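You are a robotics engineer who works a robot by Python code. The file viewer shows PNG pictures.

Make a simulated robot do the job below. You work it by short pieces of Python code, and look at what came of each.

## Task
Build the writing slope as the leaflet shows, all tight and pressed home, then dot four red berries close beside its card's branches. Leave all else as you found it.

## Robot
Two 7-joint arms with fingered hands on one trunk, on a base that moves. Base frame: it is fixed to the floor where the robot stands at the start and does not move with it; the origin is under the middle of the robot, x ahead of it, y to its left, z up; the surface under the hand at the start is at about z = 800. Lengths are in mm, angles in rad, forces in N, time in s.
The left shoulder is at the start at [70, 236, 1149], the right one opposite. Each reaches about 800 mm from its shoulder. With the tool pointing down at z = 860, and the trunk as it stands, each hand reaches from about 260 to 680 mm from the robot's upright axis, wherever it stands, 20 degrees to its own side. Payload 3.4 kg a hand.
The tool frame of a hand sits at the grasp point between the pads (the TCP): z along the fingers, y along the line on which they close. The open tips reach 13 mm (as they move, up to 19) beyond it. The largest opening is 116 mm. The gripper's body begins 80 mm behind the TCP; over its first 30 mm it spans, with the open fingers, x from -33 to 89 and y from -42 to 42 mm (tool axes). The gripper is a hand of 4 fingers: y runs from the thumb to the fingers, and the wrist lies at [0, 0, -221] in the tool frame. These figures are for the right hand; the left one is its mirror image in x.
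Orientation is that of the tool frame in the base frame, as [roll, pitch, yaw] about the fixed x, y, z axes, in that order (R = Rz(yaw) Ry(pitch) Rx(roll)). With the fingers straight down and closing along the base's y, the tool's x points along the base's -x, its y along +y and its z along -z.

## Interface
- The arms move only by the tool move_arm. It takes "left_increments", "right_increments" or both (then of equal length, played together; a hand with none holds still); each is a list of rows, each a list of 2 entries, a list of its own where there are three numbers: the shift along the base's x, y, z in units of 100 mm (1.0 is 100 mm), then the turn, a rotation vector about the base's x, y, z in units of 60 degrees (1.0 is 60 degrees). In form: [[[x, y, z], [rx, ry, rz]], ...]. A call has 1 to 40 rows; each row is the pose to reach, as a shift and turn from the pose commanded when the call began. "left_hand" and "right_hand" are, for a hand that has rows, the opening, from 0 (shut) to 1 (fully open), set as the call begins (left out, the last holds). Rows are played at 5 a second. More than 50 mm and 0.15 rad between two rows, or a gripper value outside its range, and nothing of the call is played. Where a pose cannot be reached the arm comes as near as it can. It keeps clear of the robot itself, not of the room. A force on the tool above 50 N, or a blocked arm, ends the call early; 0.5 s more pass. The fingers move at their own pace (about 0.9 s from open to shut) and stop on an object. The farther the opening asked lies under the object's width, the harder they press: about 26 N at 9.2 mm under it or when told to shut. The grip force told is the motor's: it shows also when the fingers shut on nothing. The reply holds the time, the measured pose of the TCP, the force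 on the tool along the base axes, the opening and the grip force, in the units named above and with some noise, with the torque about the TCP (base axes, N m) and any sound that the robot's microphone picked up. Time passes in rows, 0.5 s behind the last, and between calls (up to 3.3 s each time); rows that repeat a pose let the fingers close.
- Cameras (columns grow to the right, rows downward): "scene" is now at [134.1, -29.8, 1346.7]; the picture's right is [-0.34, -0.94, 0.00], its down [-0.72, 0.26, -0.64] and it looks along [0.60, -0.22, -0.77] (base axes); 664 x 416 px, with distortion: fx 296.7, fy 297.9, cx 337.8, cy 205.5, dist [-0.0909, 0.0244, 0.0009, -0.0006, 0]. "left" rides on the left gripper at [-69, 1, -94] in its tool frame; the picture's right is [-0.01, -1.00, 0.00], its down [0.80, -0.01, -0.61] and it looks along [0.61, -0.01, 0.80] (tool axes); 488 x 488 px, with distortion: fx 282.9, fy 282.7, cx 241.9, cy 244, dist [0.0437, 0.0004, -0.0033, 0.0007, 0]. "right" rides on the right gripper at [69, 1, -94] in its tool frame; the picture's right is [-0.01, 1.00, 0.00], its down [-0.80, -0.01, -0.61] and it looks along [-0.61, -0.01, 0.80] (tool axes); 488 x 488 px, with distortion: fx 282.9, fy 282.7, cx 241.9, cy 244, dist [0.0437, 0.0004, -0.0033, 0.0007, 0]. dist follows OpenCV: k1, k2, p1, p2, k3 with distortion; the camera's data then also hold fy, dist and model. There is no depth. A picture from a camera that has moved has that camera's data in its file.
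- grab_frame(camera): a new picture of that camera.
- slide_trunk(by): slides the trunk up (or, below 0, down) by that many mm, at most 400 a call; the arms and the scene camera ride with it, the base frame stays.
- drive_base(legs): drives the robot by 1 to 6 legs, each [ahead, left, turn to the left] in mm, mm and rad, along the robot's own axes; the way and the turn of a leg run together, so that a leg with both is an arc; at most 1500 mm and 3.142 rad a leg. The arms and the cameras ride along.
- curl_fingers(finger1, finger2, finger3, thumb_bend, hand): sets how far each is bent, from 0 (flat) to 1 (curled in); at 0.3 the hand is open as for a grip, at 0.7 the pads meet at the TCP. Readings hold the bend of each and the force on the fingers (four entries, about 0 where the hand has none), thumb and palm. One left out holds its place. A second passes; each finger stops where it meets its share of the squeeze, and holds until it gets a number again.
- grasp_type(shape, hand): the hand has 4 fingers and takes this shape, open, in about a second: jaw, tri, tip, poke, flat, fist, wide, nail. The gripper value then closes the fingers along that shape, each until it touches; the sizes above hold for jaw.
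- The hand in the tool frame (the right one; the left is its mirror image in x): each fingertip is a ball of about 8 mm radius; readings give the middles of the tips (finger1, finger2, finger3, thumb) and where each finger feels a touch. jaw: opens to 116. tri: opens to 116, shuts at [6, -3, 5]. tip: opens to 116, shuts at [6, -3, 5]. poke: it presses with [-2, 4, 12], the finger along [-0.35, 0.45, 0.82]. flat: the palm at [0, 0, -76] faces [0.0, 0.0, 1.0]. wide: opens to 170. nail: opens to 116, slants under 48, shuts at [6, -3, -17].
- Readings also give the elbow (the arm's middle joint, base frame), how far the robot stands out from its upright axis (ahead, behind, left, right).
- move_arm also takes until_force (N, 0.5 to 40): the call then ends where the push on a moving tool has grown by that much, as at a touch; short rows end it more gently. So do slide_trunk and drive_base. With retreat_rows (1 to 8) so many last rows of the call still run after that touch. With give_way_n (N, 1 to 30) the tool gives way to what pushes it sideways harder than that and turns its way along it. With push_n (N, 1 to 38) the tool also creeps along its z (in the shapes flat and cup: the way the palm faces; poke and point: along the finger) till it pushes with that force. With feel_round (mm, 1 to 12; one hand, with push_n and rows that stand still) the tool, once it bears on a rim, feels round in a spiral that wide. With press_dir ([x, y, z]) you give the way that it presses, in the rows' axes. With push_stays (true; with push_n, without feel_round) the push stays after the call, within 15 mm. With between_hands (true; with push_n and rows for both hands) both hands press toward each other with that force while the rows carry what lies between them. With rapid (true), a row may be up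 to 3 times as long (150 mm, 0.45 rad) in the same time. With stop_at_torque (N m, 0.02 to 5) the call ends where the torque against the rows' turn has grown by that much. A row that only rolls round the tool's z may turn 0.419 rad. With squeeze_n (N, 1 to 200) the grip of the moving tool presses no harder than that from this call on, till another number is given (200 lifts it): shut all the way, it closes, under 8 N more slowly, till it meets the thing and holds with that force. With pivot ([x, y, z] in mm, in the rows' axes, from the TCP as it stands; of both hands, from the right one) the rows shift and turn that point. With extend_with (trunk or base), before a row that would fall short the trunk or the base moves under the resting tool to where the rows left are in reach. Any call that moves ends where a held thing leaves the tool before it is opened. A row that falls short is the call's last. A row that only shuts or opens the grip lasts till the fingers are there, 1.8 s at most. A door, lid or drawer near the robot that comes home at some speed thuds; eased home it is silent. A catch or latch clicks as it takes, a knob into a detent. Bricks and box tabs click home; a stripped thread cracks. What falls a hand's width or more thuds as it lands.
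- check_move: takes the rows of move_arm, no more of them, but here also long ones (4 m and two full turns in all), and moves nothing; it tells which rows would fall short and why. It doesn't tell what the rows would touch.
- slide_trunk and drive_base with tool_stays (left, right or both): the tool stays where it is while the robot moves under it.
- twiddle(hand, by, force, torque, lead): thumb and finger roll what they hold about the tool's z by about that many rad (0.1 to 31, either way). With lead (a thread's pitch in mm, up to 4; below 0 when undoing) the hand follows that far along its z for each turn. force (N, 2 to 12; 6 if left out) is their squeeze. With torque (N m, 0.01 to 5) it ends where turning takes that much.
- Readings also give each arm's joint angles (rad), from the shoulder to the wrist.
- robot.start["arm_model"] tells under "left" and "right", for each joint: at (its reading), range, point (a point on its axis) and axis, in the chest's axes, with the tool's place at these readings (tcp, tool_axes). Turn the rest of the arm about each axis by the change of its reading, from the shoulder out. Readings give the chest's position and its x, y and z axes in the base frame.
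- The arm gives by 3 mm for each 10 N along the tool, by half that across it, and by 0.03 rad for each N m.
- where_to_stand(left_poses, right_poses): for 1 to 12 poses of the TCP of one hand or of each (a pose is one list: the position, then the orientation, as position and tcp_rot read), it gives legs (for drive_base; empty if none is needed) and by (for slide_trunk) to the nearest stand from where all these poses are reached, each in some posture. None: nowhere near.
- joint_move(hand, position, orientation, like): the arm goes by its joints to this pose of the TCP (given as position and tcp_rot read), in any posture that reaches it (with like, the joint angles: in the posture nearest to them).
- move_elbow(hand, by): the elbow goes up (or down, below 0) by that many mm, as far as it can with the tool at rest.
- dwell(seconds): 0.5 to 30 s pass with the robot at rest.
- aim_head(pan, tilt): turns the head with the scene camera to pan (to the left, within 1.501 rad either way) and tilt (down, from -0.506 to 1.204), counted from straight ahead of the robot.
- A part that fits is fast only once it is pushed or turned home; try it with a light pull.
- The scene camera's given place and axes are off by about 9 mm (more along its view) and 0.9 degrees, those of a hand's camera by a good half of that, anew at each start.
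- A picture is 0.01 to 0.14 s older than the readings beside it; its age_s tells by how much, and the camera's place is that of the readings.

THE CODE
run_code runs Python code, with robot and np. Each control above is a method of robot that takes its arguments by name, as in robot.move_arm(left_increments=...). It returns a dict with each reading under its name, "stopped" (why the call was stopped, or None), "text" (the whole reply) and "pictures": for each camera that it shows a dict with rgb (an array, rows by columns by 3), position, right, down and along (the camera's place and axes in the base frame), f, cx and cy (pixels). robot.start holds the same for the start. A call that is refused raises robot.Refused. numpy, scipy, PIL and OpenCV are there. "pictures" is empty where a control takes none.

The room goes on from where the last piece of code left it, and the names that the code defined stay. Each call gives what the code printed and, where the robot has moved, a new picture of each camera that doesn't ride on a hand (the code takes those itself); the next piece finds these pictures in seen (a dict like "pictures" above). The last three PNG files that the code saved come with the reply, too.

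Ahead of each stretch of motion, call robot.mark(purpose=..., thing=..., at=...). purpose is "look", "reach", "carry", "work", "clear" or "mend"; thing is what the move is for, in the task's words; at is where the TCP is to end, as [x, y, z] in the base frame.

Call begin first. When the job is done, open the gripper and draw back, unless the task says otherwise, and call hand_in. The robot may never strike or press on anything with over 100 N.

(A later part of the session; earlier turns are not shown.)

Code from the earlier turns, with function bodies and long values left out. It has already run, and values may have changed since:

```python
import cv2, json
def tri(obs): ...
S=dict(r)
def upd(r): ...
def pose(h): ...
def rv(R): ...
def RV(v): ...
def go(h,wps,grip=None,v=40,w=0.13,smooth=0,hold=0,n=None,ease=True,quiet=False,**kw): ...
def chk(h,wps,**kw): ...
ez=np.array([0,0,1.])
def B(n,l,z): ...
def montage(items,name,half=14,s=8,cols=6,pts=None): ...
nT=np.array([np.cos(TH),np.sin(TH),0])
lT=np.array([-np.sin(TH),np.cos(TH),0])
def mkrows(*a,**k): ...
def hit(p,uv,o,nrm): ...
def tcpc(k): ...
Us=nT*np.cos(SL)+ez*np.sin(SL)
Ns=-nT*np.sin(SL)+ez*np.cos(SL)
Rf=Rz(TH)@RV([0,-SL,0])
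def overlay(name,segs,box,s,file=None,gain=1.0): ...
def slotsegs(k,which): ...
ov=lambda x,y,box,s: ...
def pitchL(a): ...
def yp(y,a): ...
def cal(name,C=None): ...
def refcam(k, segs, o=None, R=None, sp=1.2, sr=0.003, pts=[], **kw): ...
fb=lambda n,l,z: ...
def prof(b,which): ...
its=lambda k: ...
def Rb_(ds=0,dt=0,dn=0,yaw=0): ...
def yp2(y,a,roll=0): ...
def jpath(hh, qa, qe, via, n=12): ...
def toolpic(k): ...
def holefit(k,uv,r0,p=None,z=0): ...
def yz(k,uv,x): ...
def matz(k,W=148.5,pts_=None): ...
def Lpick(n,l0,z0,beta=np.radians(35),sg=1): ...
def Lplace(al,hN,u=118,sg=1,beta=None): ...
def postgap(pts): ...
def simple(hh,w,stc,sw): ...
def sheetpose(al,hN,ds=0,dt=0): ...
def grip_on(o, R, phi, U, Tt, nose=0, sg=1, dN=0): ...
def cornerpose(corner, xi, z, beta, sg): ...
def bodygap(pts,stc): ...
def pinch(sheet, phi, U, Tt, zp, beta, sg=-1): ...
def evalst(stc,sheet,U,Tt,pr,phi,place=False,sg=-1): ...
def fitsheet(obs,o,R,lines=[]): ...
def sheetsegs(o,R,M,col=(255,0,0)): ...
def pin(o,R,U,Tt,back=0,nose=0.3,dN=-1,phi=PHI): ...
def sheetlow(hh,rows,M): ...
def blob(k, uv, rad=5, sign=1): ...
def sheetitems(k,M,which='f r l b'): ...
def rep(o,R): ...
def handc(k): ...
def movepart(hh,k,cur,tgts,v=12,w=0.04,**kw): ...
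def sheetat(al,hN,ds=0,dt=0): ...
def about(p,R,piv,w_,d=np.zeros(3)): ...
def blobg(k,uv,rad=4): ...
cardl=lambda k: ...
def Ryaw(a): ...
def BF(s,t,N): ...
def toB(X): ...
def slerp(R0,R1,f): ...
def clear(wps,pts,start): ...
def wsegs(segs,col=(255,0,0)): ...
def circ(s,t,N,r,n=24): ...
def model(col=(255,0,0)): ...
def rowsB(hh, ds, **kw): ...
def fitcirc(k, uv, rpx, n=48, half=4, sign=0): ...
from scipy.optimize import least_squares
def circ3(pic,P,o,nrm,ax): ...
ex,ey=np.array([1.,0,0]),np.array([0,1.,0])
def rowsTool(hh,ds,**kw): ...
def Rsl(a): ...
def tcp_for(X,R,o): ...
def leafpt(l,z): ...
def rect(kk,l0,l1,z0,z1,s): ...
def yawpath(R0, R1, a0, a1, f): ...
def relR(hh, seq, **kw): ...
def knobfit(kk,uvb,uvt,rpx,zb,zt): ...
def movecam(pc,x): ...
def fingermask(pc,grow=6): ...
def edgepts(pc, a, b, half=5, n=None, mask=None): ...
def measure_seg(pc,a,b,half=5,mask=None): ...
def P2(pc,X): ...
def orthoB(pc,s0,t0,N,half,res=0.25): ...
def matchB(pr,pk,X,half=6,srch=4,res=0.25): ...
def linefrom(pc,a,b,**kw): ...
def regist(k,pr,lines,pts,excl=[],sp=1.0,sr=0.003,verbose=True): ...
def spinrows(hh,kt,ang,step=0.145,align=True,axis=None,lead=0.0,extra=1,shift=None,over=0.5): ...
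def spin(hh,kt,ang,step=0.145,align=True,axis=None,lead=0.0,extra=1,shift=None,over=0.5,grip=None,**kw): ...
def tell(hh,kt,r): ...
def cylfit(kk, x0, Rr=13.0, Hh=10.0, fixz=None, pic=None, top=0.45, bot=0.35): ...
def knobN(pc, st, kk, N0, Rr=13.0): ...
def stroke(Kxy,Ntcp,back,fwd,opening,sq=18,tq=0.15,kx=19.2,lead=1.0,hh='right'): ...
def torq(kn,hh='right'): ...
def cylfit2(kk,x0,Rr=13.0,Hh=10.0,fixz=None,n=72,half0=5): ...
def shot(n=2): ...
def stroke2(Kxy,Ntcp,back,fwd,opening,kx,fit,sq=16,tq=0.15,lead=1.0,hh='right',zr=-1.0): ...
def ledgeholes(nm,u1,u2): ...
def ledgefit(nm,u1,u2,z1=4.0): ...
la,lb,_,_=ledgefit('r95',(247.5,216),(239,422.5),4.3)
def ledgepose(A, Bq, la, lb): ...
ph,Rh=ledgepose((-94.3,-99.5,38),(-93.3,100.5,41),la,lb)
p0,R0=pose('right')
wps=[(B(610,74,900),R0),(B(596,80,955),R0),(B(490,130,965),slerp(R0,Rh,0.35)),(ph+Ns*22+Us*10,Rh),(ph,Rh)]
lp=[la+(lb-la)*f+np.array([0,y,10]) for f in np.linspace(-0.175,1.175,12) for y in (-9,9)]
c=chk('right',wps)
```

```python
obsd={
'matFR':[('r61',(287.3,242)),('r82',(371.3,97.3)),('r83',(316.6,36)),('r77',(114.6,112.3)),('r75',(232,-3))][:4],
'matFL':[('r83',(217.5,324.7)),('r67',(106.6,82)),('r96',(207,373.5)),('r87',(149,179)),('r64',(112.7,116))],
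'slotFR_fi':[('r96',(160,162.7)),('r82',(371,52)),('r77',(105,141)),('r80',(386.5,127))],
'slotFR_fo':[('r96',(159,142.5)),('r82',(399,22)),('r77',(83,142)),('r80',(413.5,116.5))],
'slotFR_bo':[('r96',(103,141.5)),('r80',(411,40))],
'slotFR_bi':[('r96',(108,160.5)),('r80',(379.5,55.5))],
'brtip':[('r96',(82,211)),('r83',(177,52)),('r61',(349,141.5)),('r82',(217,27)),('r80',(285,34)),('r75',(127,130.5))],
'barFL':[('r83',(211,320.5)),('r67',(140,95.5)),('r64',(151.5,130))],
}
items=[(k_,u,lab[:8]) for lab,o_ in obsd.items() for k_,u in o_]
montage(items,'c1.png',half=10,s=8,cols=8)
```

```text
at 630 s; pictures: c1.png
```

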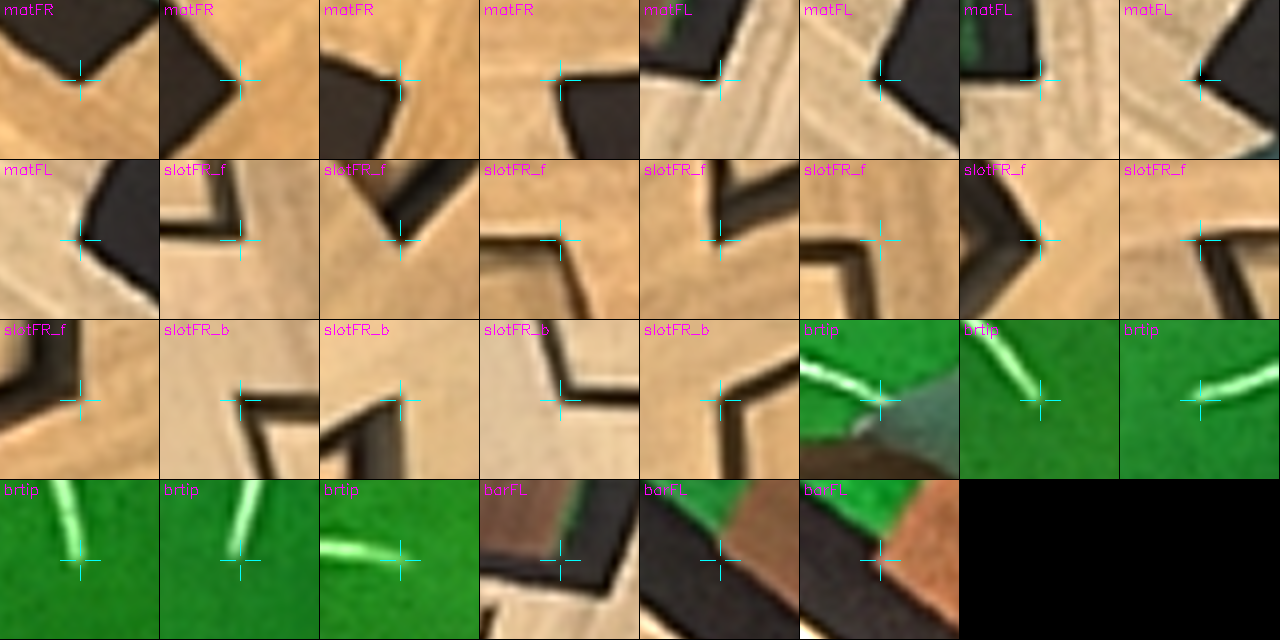

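```python
obsd={
'matFR':(2,[('r61',(287.5,242.2)),('r82',(371.2,98.0)),('r83',(317.2,36.3)),('r77',(114.0,112.5))]),
'matFL':(2,[('r83',(217.3,325.0)),('r67',(106.2,82)),('r96',(206.8,373.7)),('r87',(148.7,179)),('r64',(112.5,116))]),
'sfi':(0,[('r96',(160.2,162.7)),('r82',(371,52.2)),('r77',(105,140.8)),('r80',(386.0,127))]),
'sfo':(0,[('r96',(157.3,142.5)),('r82',(399.2,22)),('r77',(82.7,141.6)),('r80',(413.5,116.3))]),
'sbo':(0,[('r96',(102.5,140.6)),('r80',(411,39.6))]),
'sbi':(0,[('r96',(107.7,160.7)),('r80',(379.4,54.8))]),
'brtip':(3,[('r96',(82.3,211.2)),('r83',(177,52.1)),('r61',(348.7,141.3)),('r82',(216.8,27.2)),('r80',(284.2,33.7)),('r75',(128,130.5))]),
}
studs={'R':[('r82',(445.5,163.6),1),('r83',(406.8,55.3),1),('r61',(253.0,295.5),1),('r82',(422,147),0),('r83',(389.3,52),0),('r61',(252.4,275.5),0)],
       'L':[('r89',(388,144.5),1),('r67',(61.5,146.5),1),('r83',(253.5,348.3),1),('r89',(371.7,130),0),('r67',(77.5,135),0),('r83',(253.3,330.5),0)]}
lineobs={'bF':(0,-110.8,1,[('r61',-60,5),('r82',-110,-88),('r83',-115,-65),('r83',55,130),('r67',70,115),('r89',20,120),('r96',-135,-100),('r96',-60,-20),('r96',40,120),('r64',90,125),('r75',-85,-45)]),
         'mF':(2,-62.8,1,[('r61',-40,25),('r82',-95,-78),('r83',-95,-62),('r83',-20,90),('r67',62,94),('r67',-10,35),('r89',10,30),('r89',45,62),('r96',5,90),('r96',-70,-58),('r64',62,94),('r75',-95,-62),('r77',-92,10)]),
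         'mR':(2,-98.2,0,[('r61',-25,55),('r82',-58,-15),('r83',-58,0),('r96',-38,10),('r75',-58,30),('r77',-58,-42),('r80',-55,0)]),
         'mL':(2,100,0,[('r67',-58,-25),('r64',-58,-20),('r87',-55,0),('r83',-58,-25),('r75',-30,60)])}
def BA(names,fixed=None):
    cams={k_:cal(k_) for k_ in names}; masks={k_:fingermask(cams[k_]) for k_ in names}
    ci={k_:6*i for i,k_ in enumerate(names)}; n0=6*len(names); x0=[0]*n0+[1.5,18.3]; idx={}
    for lab,(dz,o_) in obsd.items():
        idx[lab]=len(x0); x0+=list(np.mean([toB(hit(cams[k_],u,BF(0,0,1.5+dz),Ns)) for k_,u in o_ if k_ in cams],0)[:2])
    for lab,t_ in (('R',-99.5),('L',101)): idx[lab]=len(x0); x0+=[-94,t_]
    LP={}
    for lab,(dz,c,ax,oo) in lineobs.items():
        idx[lab]=len(x0); x0+=[c,0]; LP[lab]=[]
        for k_,a,b in oo:
            if k_ not in cams: continue
            A,Bq=((c,a,dz+1.5),(c,b,dz+1.5)) if ax==1 else ((a,c,dz+1.5),(b,c,dz+1.5))
            P=edgepts(cams[k_],A,Bq,half=4.5,mask=masks[k_])
            if len(P)>2: LP[lab].append((k_,P[np.linspace(0,len(P)-1,min(len(P),6)).astype(int)]))
    def f(x,rep_=False):
        C={k_:movecam(cams[k_],x[ci[k_]:ci[k_]+6]) for k_ in names}; Nb,Nt_=x[n0:n0+2]; out=[]
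        for k_ in names: out+=[x[ci[k_]:ci[k_]+3]/0.8*0.3,x[ci[k_]+3:ci[k_]+6]/0.003*0.3]
        for lab,(dz,o_) in obsd.items():
            for k_,u in o_:
                if k_ in C:
                    e=P2(C[k_],BF(*x[idx[lab]:idx[lab]+2],Nb+dz))[0]-u; out.append(e)
                    if rep_ and np.abs(e).max()>0.7: print(lab,k_,e.round(1))
        for lab,oo in studs.items():
            for k_,u,tip in oo:
                e=P2(C[k_],BF(*x[idx[lab]:idx[lab]+2],Nt_ if tip else Nb))[0]-u; out.append(e*(1 if tip else 0.6))
                if rep_ and np.abs(e).max()>0.7: print(lab,k_,tip,e.round(1))
        for lab,(dz,c,ax,oo) in lineobs.items():
            for k_,P in LP[lab]:
                Y=np.array([toB(hit(C[k_],u,BF(0,0,Nb+dz),Ns)) for u in P]); e=Y[:,1-ax]-x[idx[lab]]-x[idx[lab]+1]*Y[:,ax]
                D=np.linalg.norm(BF(*Y.mean(0))-C[k_]['position']); out.append(e*283/D*0.7)
                if rep_ and abs(np.median(e))>0.3: print(lab,k_,e.round(1))
        return np.concatenate(out)
    s_=least_squares(f,np.array(x0,float),loss='soft_l1',f_scale=0.3,x_scale='jac'); f(s_.x,True)
    x=s_.x; res={lab:x[i:i+2] for lab,i in idx.items()}; res['Nb'],res['Nt']=x[n0:n0+2]
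    poses={}
    for k_ in names:
        y=x[ci[k_]:ci[k_]+6]; pc=movecam(cams[k_],y); pt_,Rt=tcpc(k_); Rm=RV(y[3:]); poses[k_]=(pc,pc['position']+Rm@(pt_-cams[k_]['position']),Rm@Rt,y)
    return res,poses
names=['r61','r82','r83','r77','r67','r96','r87','r64','r80','r75','r89']
res,poses=BA(names)
print({k_:np.round(v,3) for k_,v in res.items()})
la,lb,_,_=ledgefit('r96',(247,216.5),(238.2,421.5),4.3); print(la,lb)
pc,pt2,Rt2,y=poses['r96']; print(y.round(3),toB(pt2+Rt2@la),toB(pt2+Rt2@lb),Rf.T@Rt2[:,2])
```

```text
sfo r77 [-0.8 -0.4]
brtip r96 [3.2 0. ]
brtip r61 [-0.4 -0.7]
brtip r75 [2.2 0. ]
L r89 1 [ 0.1 -1.7]
L r89 0 [-0.2 -1.7]
L r67 0 [ 1.3 -0.7]
mR r96 [-0.8 -0.6 -0.5 -1.  -0.7 -0.3]
{'matFR': array([-63.08 , -97.213]), 'matFL': array([-62.491,  99.049]), 'sfi': array([ -52.222, -105.079]), 'sfo': array([ -52.318, -114.628]), 'sbo': array([ -27.67 , -114.764]), 'sbi': array([ -27.491, -105.286]), 'brtip': array([ -9.086, -78.121]), 'R': array([-94.727, -99.677]), 'L': array([-93.434, 100.902]), 'bF': array([-110.413,    0.003]), 'mF': array([-63.064,   0.002]), 'mR': array([-97.665,  -0.005]), 'mL': array([99.09 , -0.005]), 'Nb': np.float64(1.932), 'Nt': np.float64(18.739)}
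[3.54  2.215 4.3  ] [-196.387   -4.645    5.75 ]
[-0.86   0.207  0.457 -0.001 -0.001 -0.001] [-94.18  -99.265  39.717] [-92.027 100.751  42.667] [-0.     0.022 -1.   ]
at 630 s; pictures: none, as the robot has not moved
```

```python
def rowsBR(hh,seq,pivot=None,grip=None,**kw):
    # seq: (ds,dt,dN, rs,rt,rN) in board axes, mm and rad
    rows=[[[float(v) for v in Rf@np.array(q[:3],float)/100],[float(v) for v in Rf@np.array(q[3:6] if len(q)>3 else (0,0,0),float)/(np.pi/3)]] for q in seq]
    a={hh+'_increments':rows}
    if grip is not None: a[hh+'_hand']=grip
    if pivot is not None: a['pivot']=[float(v) for v in pose(hh)[1]@pivot]
    r=upd(robot.move_arm(**a,**kw)); tell(hh,np.zeros(3) if pivot is None else pivot,r); return r
d=(-0.5,-0.15); y_=0.006
seq=[(d[0],d[1],-4,0,0,y_),(d[0],d[1],-8,0,0,y_),(d[0],d[1],-10.5,0,0,y_),(d[0],d[1],-12.5,0,0,y_),(d[0],d[1],-14.5,0,0,y_),(d[0],d[1],-16.5,0,0,y_),(d[0],d[1],-19,-0.004,0,y_),(d[0],d[1],-22,-0.009,0,y_),(d[0],d[1],-25,-0.014,0,y_),(d[0],d[1],-28,-0.015,0,y_),(d[0],d[1],-30.5,-0.015,0,y_)]
r=rowsBR('right',seq,pivot=la,until_force=2.5)
nm=shot(3); print(nm, ledgefit(nm,(247,216.5),(238.2,421.5),4.3))
```

```text
t 633 yaw -88 q7 2.253 at [ -95.1 -101.    10.4] F [-0.3  0.5  1.6] Mk [-0.048  0.033 -0.067] ff [22.1, 22.0, 20.9, 0.0, 21.9, 0.0] open 12.7 stopped in row 11 (right hand): the force on the tool changed by as much as was asked; the commanded pose now lies on the row's line, as far along as the tool got
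r97 (array([3.635, 1.352, 4.3  ]), array([-196.28,   -6.21,    3.5 ]), array([245.375, 216.375]), array([236.311, 424.65 ]))
at 633 s; pictures: scene, r97.png
```

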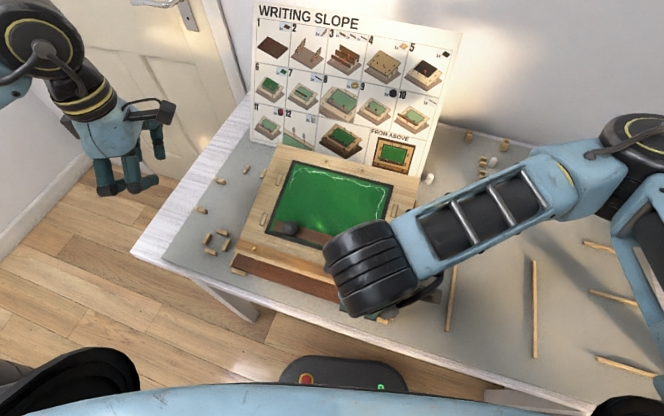

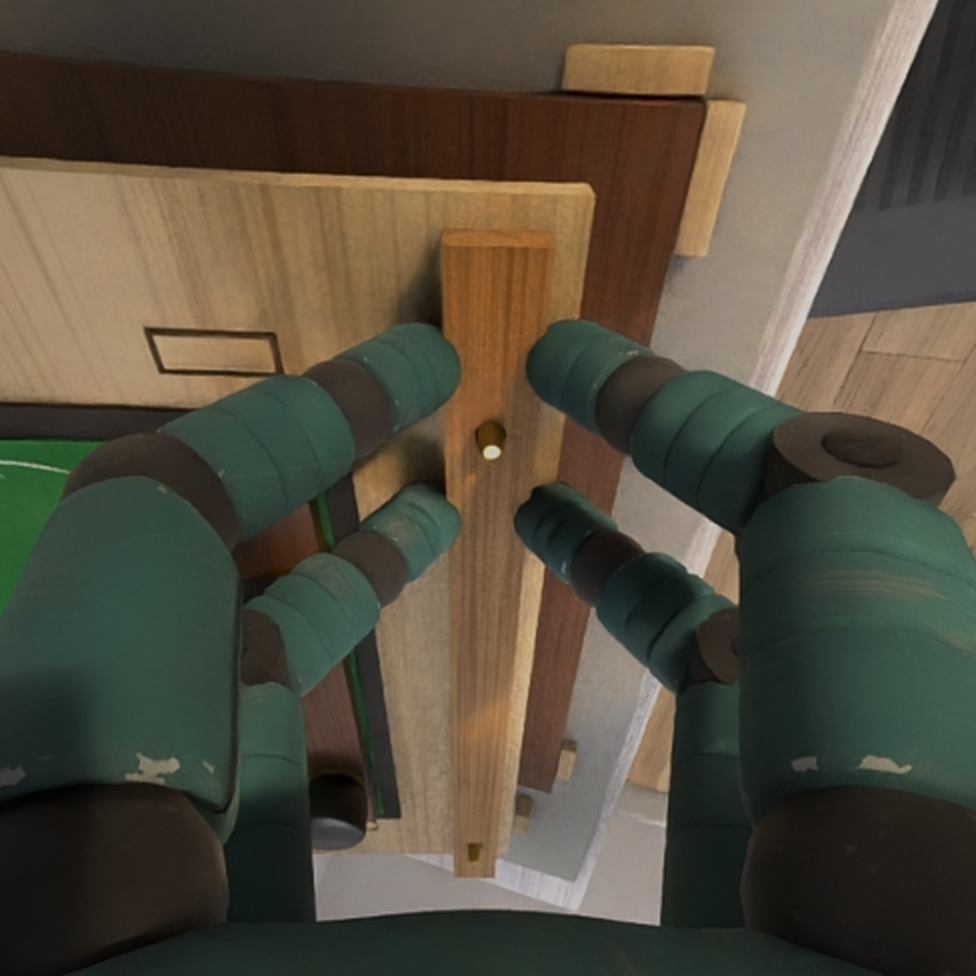

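```python
robot.mark(purpose="work",thing="ledge",at=[float(v) for v in pose('right')[0]])
r=rowsBR('right',[(0,0,-1)]*4,pivot=la,push_n=7)
overlay('r55',[],(110,70,210,170),7,'c1.png',gain=1.8)
overlay('r53',[],(172,98,222,148),14,'c2.png',gain=1.8)
a=[overlay('r52',[],b,16,'c3.png',gain=1.8) for b in [(166,225,206,265)]]
```

```text
t 634 yaw -88 q7 2.251 at [ -95.1 -100.5   10.1] F [ 1.1 -2.2  6.4] Mk [-0.01  -0.01  -0.008] ff [24.5, 22.0, 24.2, 0.0, 22.3, 0.0] open 12.7 None
at 634 s; pictures: scene, c1.png, c2.png, c3.png
```

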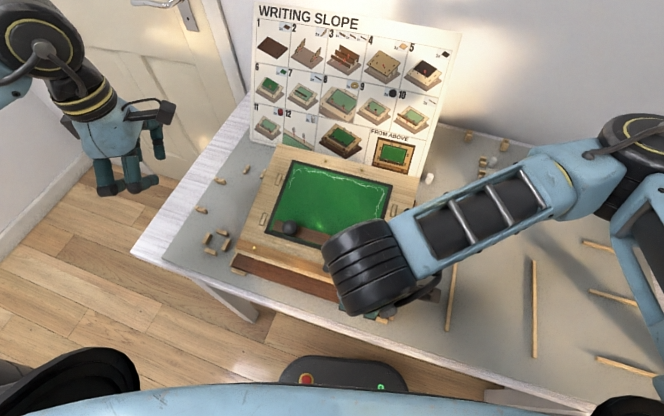

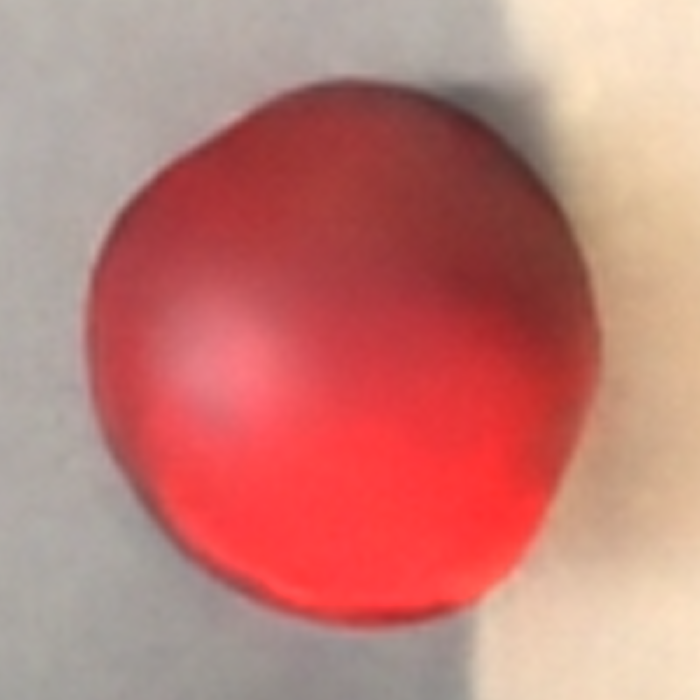

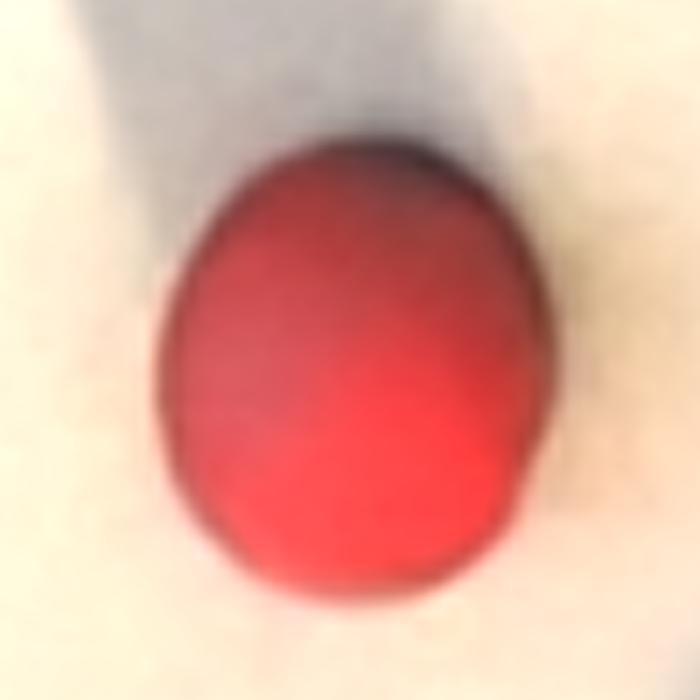

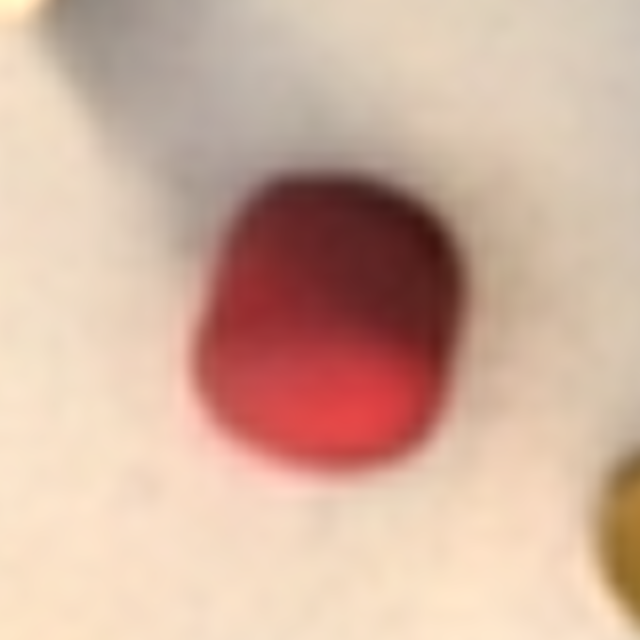

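```python
def silh(kk,uv,fn,rmax,n=60):
    im=cal(kk)['rgb'].astype('float32'); m=fn(im); out=[]
    for a in np.linspace(0,2*np.pi,n,endpoint=False):
        d=np.array([np.cos(a),np.sin(a)]); ts=np.arange(0,rmax,0.25); P=np.array(uv)+ts[:,None]*d
        v=cv2.remap(m,P[:,0].astype('float32')[None],P[:,1].astype('float32')[None],cv2.INTER_LINEAR)[0]
        g=-np.gradient(v); j=g.argmax()
        if 4<j<len(g)-5: out.append(np.array(uv)+d*(ts[j-4:j+5]*np.clip(g[j-4:j+5],0,None)).sum()/np.clip(g[j-4:j+5],0,None).sum())
    return np.array(out)
redf=lambda im:(-im[...,1]).astype('float32')
AA=np.linspace(0,2*np.pi,40,endpoint=False)
def hulldist(pc,P,c,prof,axes=None):
    e1,e2,e3=axes if axes is not None else (nT,lT,ez)
    X=np.concatenate([c+e3*z+r_*(np.cos(AA)[:,None]*e1+np.sin(AA)[:,None]*e2) for r_,z in prof])
    H_=cv2.convexHull(P2(pc,X).astype('float32'))
    return np.array([cv2.pointPolygonTest(H_,(float(u[0]),float(u[1])),True) for u in P])
views=[('r52',(186,244.7),16),('r53',(197,124),24),('r54',(180.5,103.5),42),('r55',(159,120),48),('r57',(180.5,93),38)]
SP=[(k_,silh(k_,u,redf,rm)) for k_,u,rm in views]
def f(x):
    out=[]
    for i,(k_,P) in enumerate(SP):
        dd=x[6+3*i:9+3*i]; out+=[hulldist(cal(k_),P,B(x[0]+dd[0],x[1]+dd[1],809.3+dd[2]),[(x[2],0),(x[2],x[3]),(x[4],x[5])]),dd/0.8*0.5]
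    return np.concatenate(out)
s_=least_squares(f,[587,-44,8,11,5,14]+[0.01]*15,loss='soft_l1',f_scale=0.3,diff_step=None,x_scale=1.0,jac=lambda x:np.array([(f(x+np.eye(len(x))[i]*0.05)-f(x-np.eye(len(x))[i]*0.05))/0.1 for i in range(len(x))]).T,max_nfev=25)
print(s_.x[:6].round(2),np.median(abs(s_.fun)),s_.x[6:].round(1))
```

```text
[587.38 -44.32   7.94  11.35   4.01  14.69] 0.1614009710783496 [ 0.1 -0.6 -1.1  1.8  0.4  1.1 -1.4  0.  -0.1 -0.9  0.6 -0.4  0.4 -0.5  0.7]
at 634 s; pictures: none, as the robot has not moved
```

```python
def spinposes(s,t,N,kx,yaws): return [(BF(s,t,N)-Rsl(a)@np.array([kx,0,0]),Rsl(a)) for a in yaws]
for lab,(s,t) in (('R',(-94.7,-99.7)),('L',(-93.7,100.5))):
    wps=spinposes(s,t,27,19,np.arange(-120,190,20))
    rows=mkrows('right',[(pose('right')[0]+Ns*30,pose('right')[1])]+wps,v=140,w=0.36,ease=False) 
    try:
        c=robot.check_move(right_increments=rows); print(lab,len(rows),c['text'][:600])
    except Exception as e: print(lab,e)
```

```text
Traceback (most recent call last):
  File "code257", line 4, in <module>
    rows=mkrows('right',[(pose('right')[0]+Ns*30,pose('right')[1])]+wps,v=140,w=0.36,ease=False)
  File "code18", line 11, in mkrows
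    def mkrows(*a,**k): return unwrap(_mk(*a,**k))
                                      ~~~^^^^^^^^
TypeError: mkrows() missing 1 required positional argument: 'wps'
at 634 s; pictures: none, as the robot has not moved
```

```python
def absrows(hh,wps):
    p0,R0=pose(hh); rows=[]; prev=np.zeros(3)
    for p,R in wps:
        v=rv(R@R0.T)
        if np.linalg.norm(v)>1e-6:
            u=v/np.linalg.norm(v); v=min([v,v-2*np.pi*u,v+2*np.pi*u],key=lambda q:np.linalg.norm(q-prev))
        prev=v; rows.append([[float(q) for q in (p-p0)/100],[float(q) for q in v/(np.pi/3)]])
    return rows
for lab,(s,t) in (('R',(-94.7,-99.7)),('L',(-93.7,100.5))):
    wps=spinposes(s,t,27,19,np.arange(-120,190,20))
    rows=absrows('right',[(pose('right')[0]+Ns*30,pose('right')[1])]+wps)
    try:
        c=robot.check_move(right_increments=rows); print(lab,len(rows),c['text'][:700])
    except Exception as e: print(lab,e)
```

```text
R 17 every row is in reach
right fingertips at the last pose, as now bent (base frame): [[301.0, 275.0, 884.0], [337.0, 282.0, 894.0], [343.0, 256.0, 894.0], [308.0, 249.0, 885.0]]
L 17 right hand would fall short: row 3, 4, 5, 6, 7, 8 (row 3: the arm would meet the robot's body; short by 8.0 mm and 0.314 rad; another posture of the arm reaches the last pose; with extend_with the robot looks for a place from which the rows are in reach)
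right fingertips at the last pose, as now bent (base frame): [[257.0, 470.0, 884.0], [293.0, 477.0, 894.0], [299.0, 451.0, 894.0], [264.0, 444.0, 885.0]]
at 634 s; pictures: scene
```

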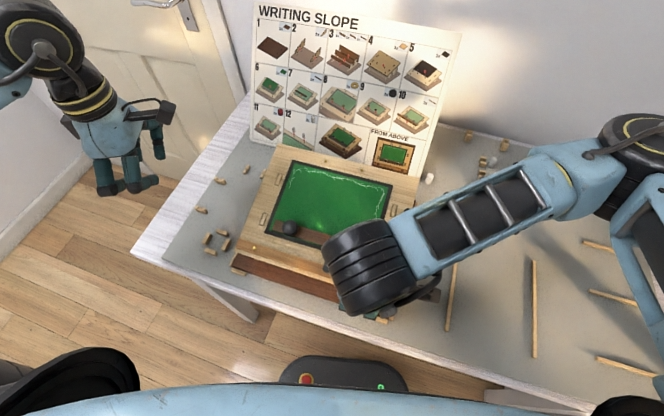

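```python
robot.mark(purpose="clear",thing="ledge",at=[float(v) for v in pose('right')[0]+Ns*30])
r=rowsB('right',[(0,0,0.5),(0,0,2),(0,0,12),(0,0,28)],grip=0.23)
nm=shot(3); print(nm)
C1=B(587.4,-44.3,815); Rc=Ryaw(0)
pk=C1-18.8*Rc[:,0]; pk[2]=845
robot.mark(purpose="reach",thing="red cap",at=[float(pk[0]),float(pk[1]),823.0])
p0,R0=pose('right')
r=go('right',[(B(420,100,915),slerp(R0,Rc,0.4)),(B(555,-35,875),Rc),(pk,Rc)],v=45,w=0.14,smooth=1,hold=1,grip=0.2)
nm=shot(4); print(nm)
```

```text
right p [299.5, 261.0, 903.1] rot [-2.884, -0.002, -1.312] F [0.2, -0.2, -0.1] M [-0.01, -0.01, -0.04] open 25.5 grip 0.0 
   ff [0.0, 0.0, 0.0, 0.0, 0.1, 0.0] q [1.489, 0.269, -1.646, 2.361, -1.892, 1.73, 2.276] elb [477.9, 54.0, 1123.8]
  > right joints allow a turn about the tool's z of: [0.873, -5.236]
   T [350.4 187.3 903.1] F(T) [ 0.2 -0.2 -0.1] M(T) [-0.01 -0.01 -0.04]
r98
right p [562.1, 82.8, 845.3] rot [-3.138, -0.001, 0.228] F [0.2, 0.3, -0.6] M [0.0, 0.01, 0.03] open 21.3 grip 0.0 
   ff [0.0, 0.0, 0.0, 0.0, 0.0, 0.1] q [1.475, 1.189, -1.726, 1.958, -1.698, 1.354, -0.56] elb [437.5, -188.7, 1136.2]
  > right joints allow a turn about the tool's z of: [3.491, -2.443]
r99
at 640 s; pictures: scene, r98.png, r99.png
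```

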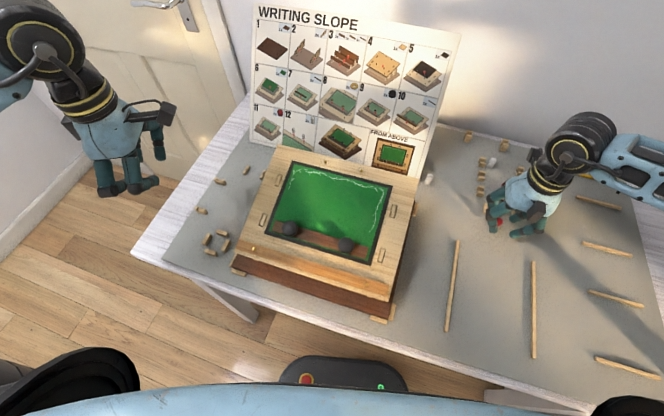

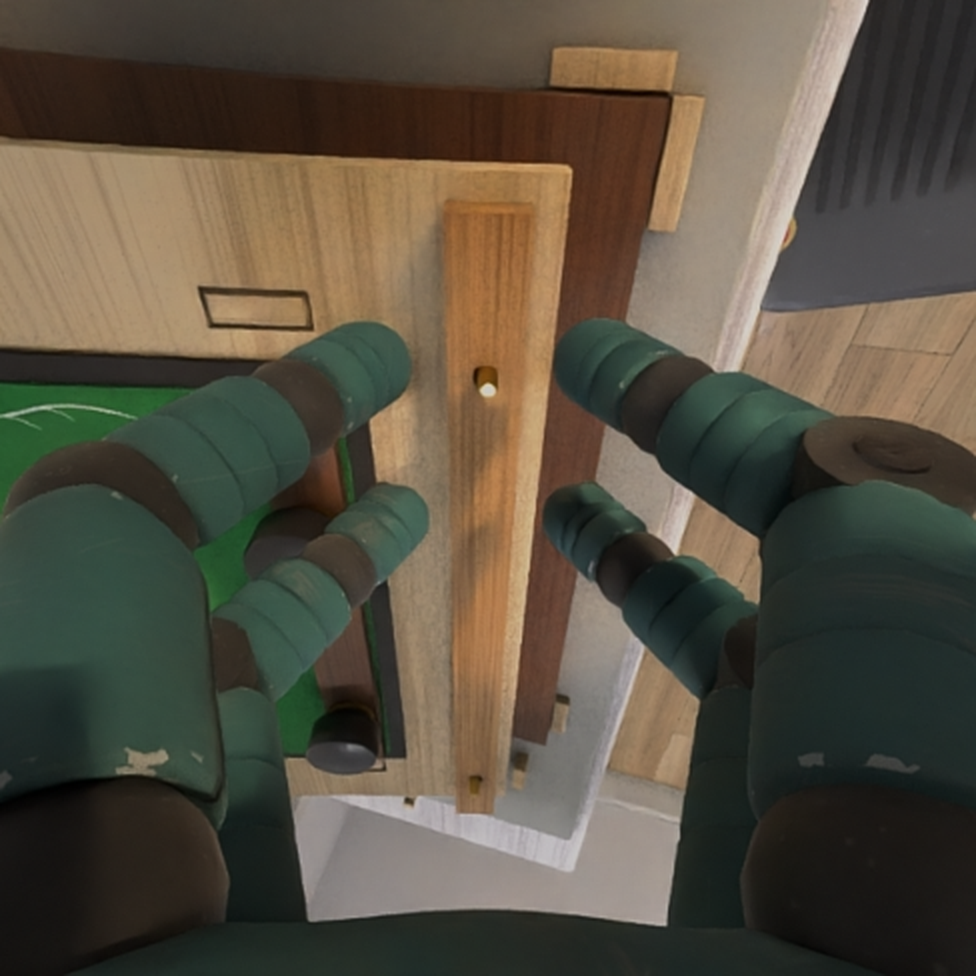

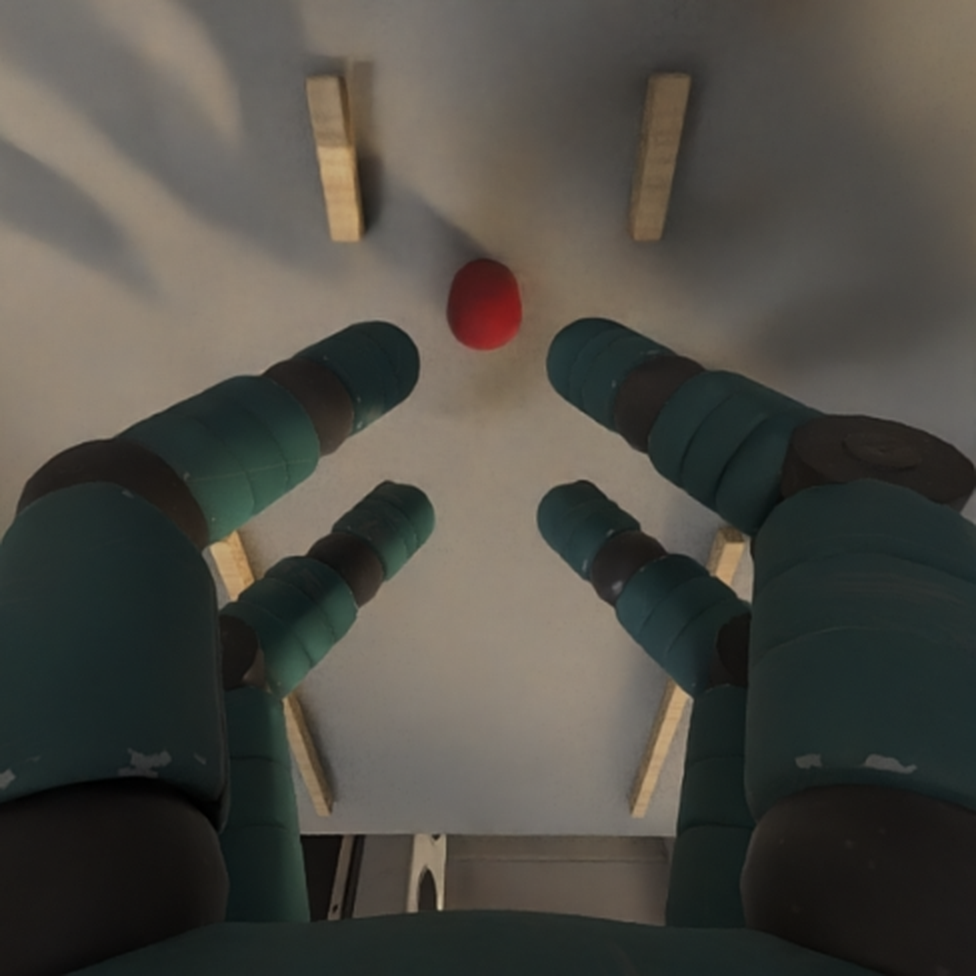

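```python
capprof=[(7.94,0),(7.94,11.35),(4.0,14.7)]
def numjac(f,h=0.05): return lambda x:np.array([(f(x+np.eye(len(x))[i]*h)-f(x-np.eye(len(x))[i]*h))/(2*h) for i in range(len(x))]).T
def hullfit(nm,x0,prof,fn,rmax,sz=1.0,keep=None,tilt=False):
    # base centre of an upright turned part, in the tool frame
    tp=toolpic(nm); x0=np.array(x0,float); u=P2(tp,x0-ez*prof[-1][1]/2)[0]
    P=silh(nm,u,fn,rmax,n=72)
    if keep is not None: P=P[[keep(p-u) for p in P]]
    def f(x):
        Rm=RV(np.array([0,x[3]*0.01,0])) if tilt else np.eye(3)
        return np.r_[hulldist(tp,P,x[:3],prof,(Rm@ex,Rm@ey,-Rm@ez)),(x[2]-x0[2])/sz*0.6,x[3]*0.05]
    s_=least_squares(f,np.r_[x0,0.0],loss='soft_l1',f_scale=0.3,jac=numjac(f),max_nfev=30)
    return s_.x.round(2),round(float(np.median(abs(s_.fun))),2),len(P)
zb=pose('right')[0][2]-809.4
c=hullfit('r99',(18.8,0,zb),capprof,redf,34); print(zb,c)
dx,dy=c[0][0]-18.8,c[0][1]
dz=c[0][2]-13.7
r=rowsTool('right',[(dx*.7,dy*.7,dz*0.4),(dx,dy,dz*0.75),(dx,dy,dz-1.5),(dx,dy,dz-0.5),(dx,dy,dz-0.5)])
nm=shot(3); print(nm,hullfit(nm,(18.8,0,14.2),capprof,redf,36))
```

```text
35.89999999999998 (array([19.81,  0.01, 36.77,  0.  ]), 0.12, 72)
right p [564.8, 85.1, 822.7] rot [-3.138, -0.001, 0.228] F [0.2, 0.1, -0.1] M [-0.01, 0.02, 0.0] open 21.3 grip 0.0 
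   ff [0.4, 0.1, 0.0, 0.1, 0.0, 0.0] q [1.431, 1.162, -1.742, 1.922, -1.73, 1.306, -0.559] elb [442.9, -180.5, 1124.1]
  > right_touch: [[19.3, 21.0, 14.1], -, -, -]
  > right joints allow a turn about the tool's z of: [3.491, -2.443]
   T [569.5 -43.6 822.7] F(T) [ 0.2  0.1 -0.1] M(T) [-0.01  0.02  0.  ]
r100 (array([17.55,  1.63, 14.27,  0.  ]), 0.18, 72)
at 642 s; pictures: scene, r100.png
```

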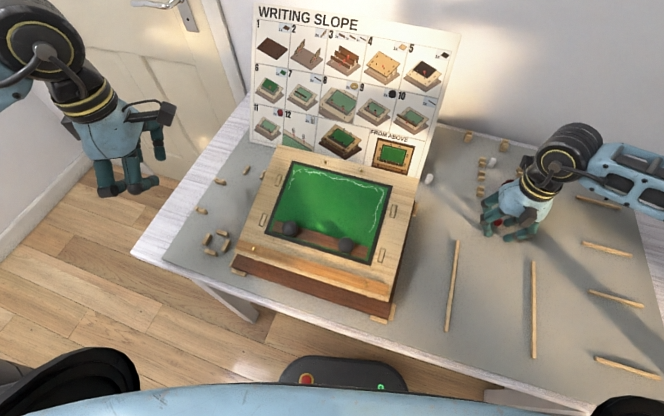

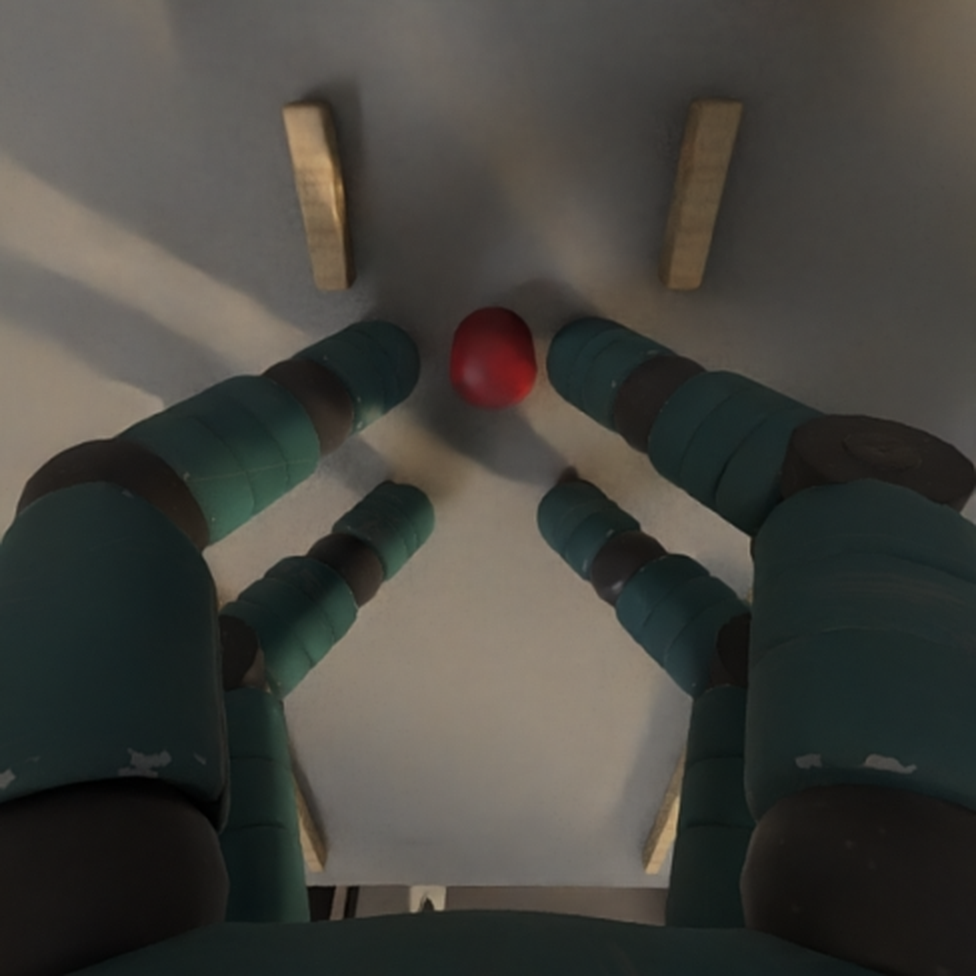

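```python
r=rowsTool('right',[(-1.2,1.6,-0.2)]*1)
r=rowsTool('right',[(0,0,0)]*4,grip=0.0,squeeze_n=12)
print(S['right_fingertips'])
robot.mark(purpose="carry",thing="red cap",at=[float(v) for v in tcp_for(BF(-94.7,-99.7,14),Rsl(0),np.array([18.8,0,13.5]))])
r=rowsTool('right',[(0,0,-5),(0,0,-15),(-3,0,-32)])
nm=shot(3); print(nm,hullfit(nm,(18.8,0,13.3),capprof,redf,36,keep=lambda d:abs(d[1])>0.55*np.hypot(*d)),hullfit(nm,(18.8,0,13.3),capprof,redf,36,keep=lambda d:abs(d[1])>0.55*np.hypot(*d),tilt=True))
overlay(nm,[],(205,140,285,220),10,'c1.png',gain=1.8)
```

```text
right p [565.1, 85.5, 822.9] rot [-3.138, -0.001, 0.228] F [0.0, 0.3, 2.0] M [0.06, -0.03, 0.01] open 21.3 grip 0.1 
   ff [0.5, 0.0, 0.3, 0.0, 0.2, 0.0] q [1.429, 1.168, -1.744, 1.927, -1.731, 1.304, -0.56] elb [440.3, -183.4, 1129.9]
  > right_touch: [[17.8, 21.1, 13.6], -, [-18.9, -20.8, 13.8], -]
  > right joints allow a turn about the tool's z of: [3.491, -2.443]
   T [569.9 -43.3 822.9] F(T) [0.1 0.3 2. ] M(T) [ 0.05 -0.04  0.01]
right p [565.4, 83.3, 822.2] rot [-3.138, -0.001, 0.226] F [0.4, -1.2, 0.8] M [0.02, -0.03, -0.01] open 6.0 grip 12.4 
   ff [11.2, 0.1, 0.0, 0.0, 9.7, 0.1] q [1.429, 1.168, -1.744, 1.925, -1.731, 1.306, -0.56] elb [440.3, -183.4, 1129.9]
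  > left_mean force: [0.06, 0.09, 0.17]
  > right_mean force: [-0.21, 0.84, 2.21]
  > right_touch: [[17.9, 10.0, 5.8], -, -, [19.3, -6.6, 5.0]]
  > right joints allow a turn about the tool's z of: [3.491, -2.443]
   T [569.7 -45.5 822.2] F(T) [ 0.1 -1.3  0.8] M(T) [ 0.01 -0.03 -0.01]
[[18.6, 13.8, 5.6], [-18.8, 5.9, 4.8], [-19.2, -5.7, 4.1], [18.1, -11.8, 3.5]]
right p [561.6, 81.5, 855.4] rot [-3.138, -0.001, 0.228] F [-0.5, 0.0, 0.8] M [0.0, 0.0, -0.03] open 6.8 grip 11.7 
   ff [12.2, 0.0, 0.0, 0.0, 12.1, 0.1] q [1.478, 1.204, -1.7, 1.977, -1.688, 1.381, -0.559] elb [437.2, -193.7, 1140.7]
  > right_touch: [[18.1, 8.9, 5.7], -, -, [18.7, -6.9, 3.7]]
  > right joints allow a turn about the tool's z of: [3.491, -2.443]
   T [565.6 -46.4 855.4] F(T) [-0.5  0.1  0.8] M(T) [ 0.    0.   -0.03]
r101 (array([18.25,  0.72, 13.95,  0.  ]), 0.21, 45) (array([18.33,  0.72, 13.56, -1.99]), 0.2, 45)
at 645 s; pictures: scene, r101.png, c1.png
```

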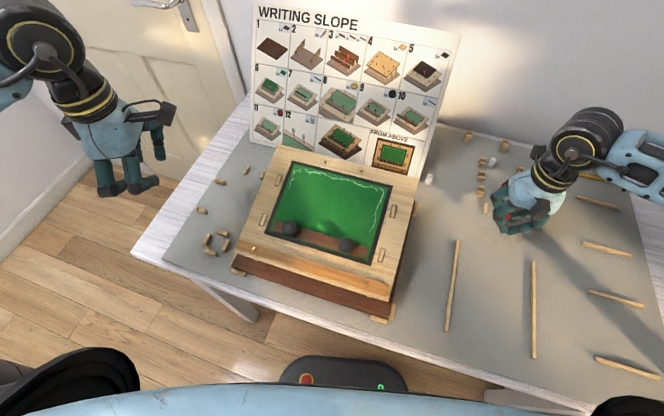

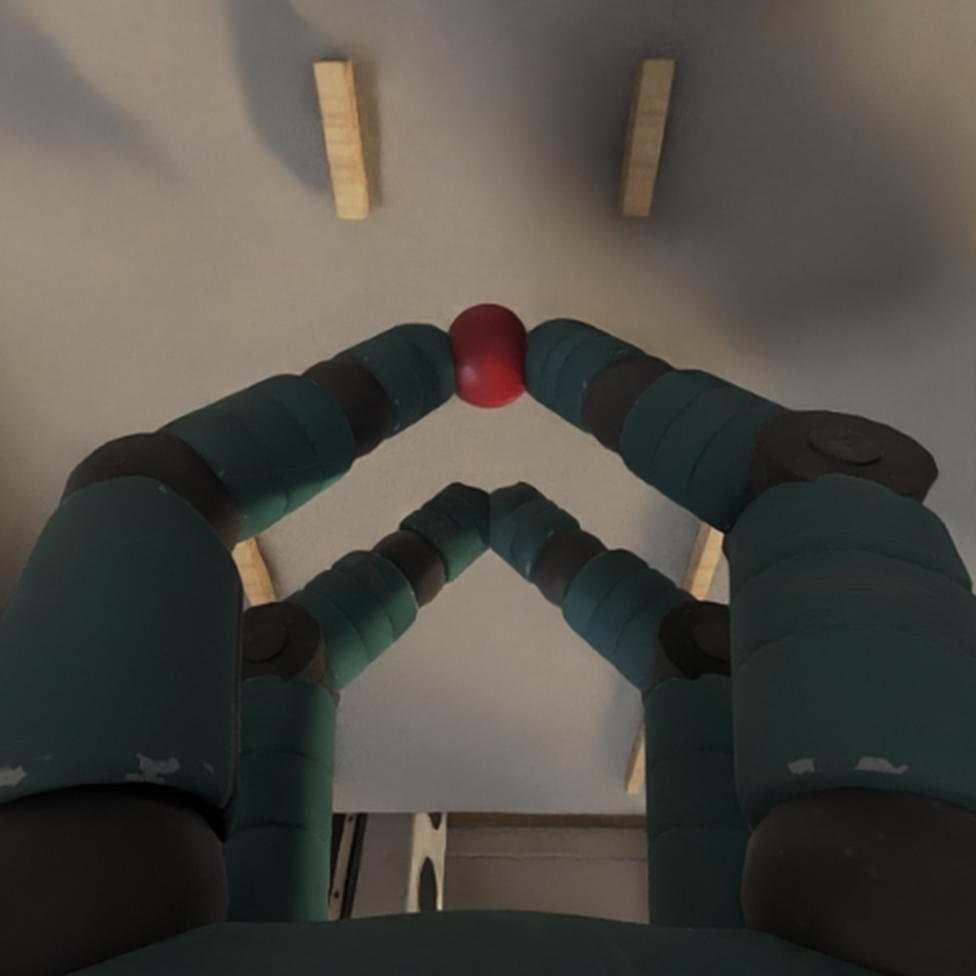

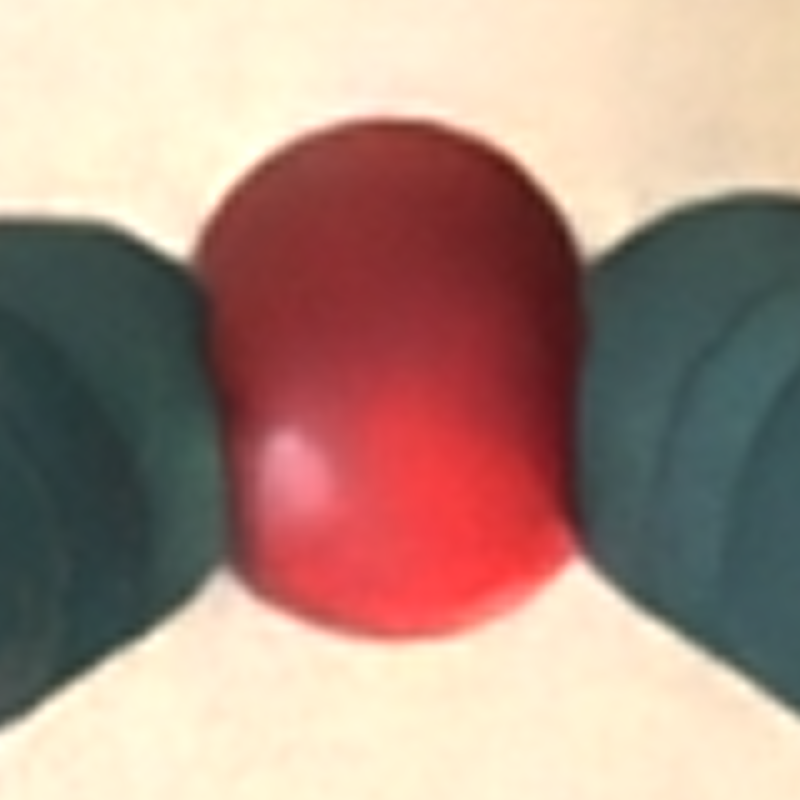

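```python
co=np.array([18.3,0.7,13.9]); Rcs=Rsl(0)
pt=tcp_for(BF(-94.7,-99.9,41),Rcs,co)
p0,R0=pose('right')
wps=[(B(500,10,895),slerp(R0,Rcs,0.3)),(pt+B(25,-40,14),slerp(R0,Rcs,0.9)),(pt,Rcs)]
c=chk('right',wps)
if 'every row' in c['text']:
    r=go('right',wps,v=40,smooth=1,hold=1)
    nm=shot(4); print(nm)
    kp=lambda d:abs(d[1])>0.55*np.hypot(*d)
    overlay(nm,[],(205,110,285,220),9,'c1.png',gain=1.8)
```

```text
10 rows: every row is in reach
right fingertips at the last pose, as now bent (base frame): [[302.0, 245.0, 911.0], [264.0, 245.0, 902.0], [261.0, 255.0, 902.0], [295.0, 270.0, 912.0]]
right p [279.2, 253.4, 911.1] rot [3.139, -0.262, 0.223] F [-0.2, 0.2, -0.4] M [0.0, -0.01, 0.01] open 6.1 grip 11.9 
   ff [11.6, 0.1, 0.1, 0.0, 11.6, 0.0] q [1.583, 0.192, -1.674, 2.389, -1.81, 1.693, 0.855] elb [473.8, 71.8, 1150.3]
  > right_touch: [[18.5, 7.3, 3.4], -, -, [18.4, -7.1, 3.9]]
  > right joints allow a turn about the tool's z of: [2.269, -2.967]
r102
at 648 s; pictures: scene, r102.png, c1.png
```

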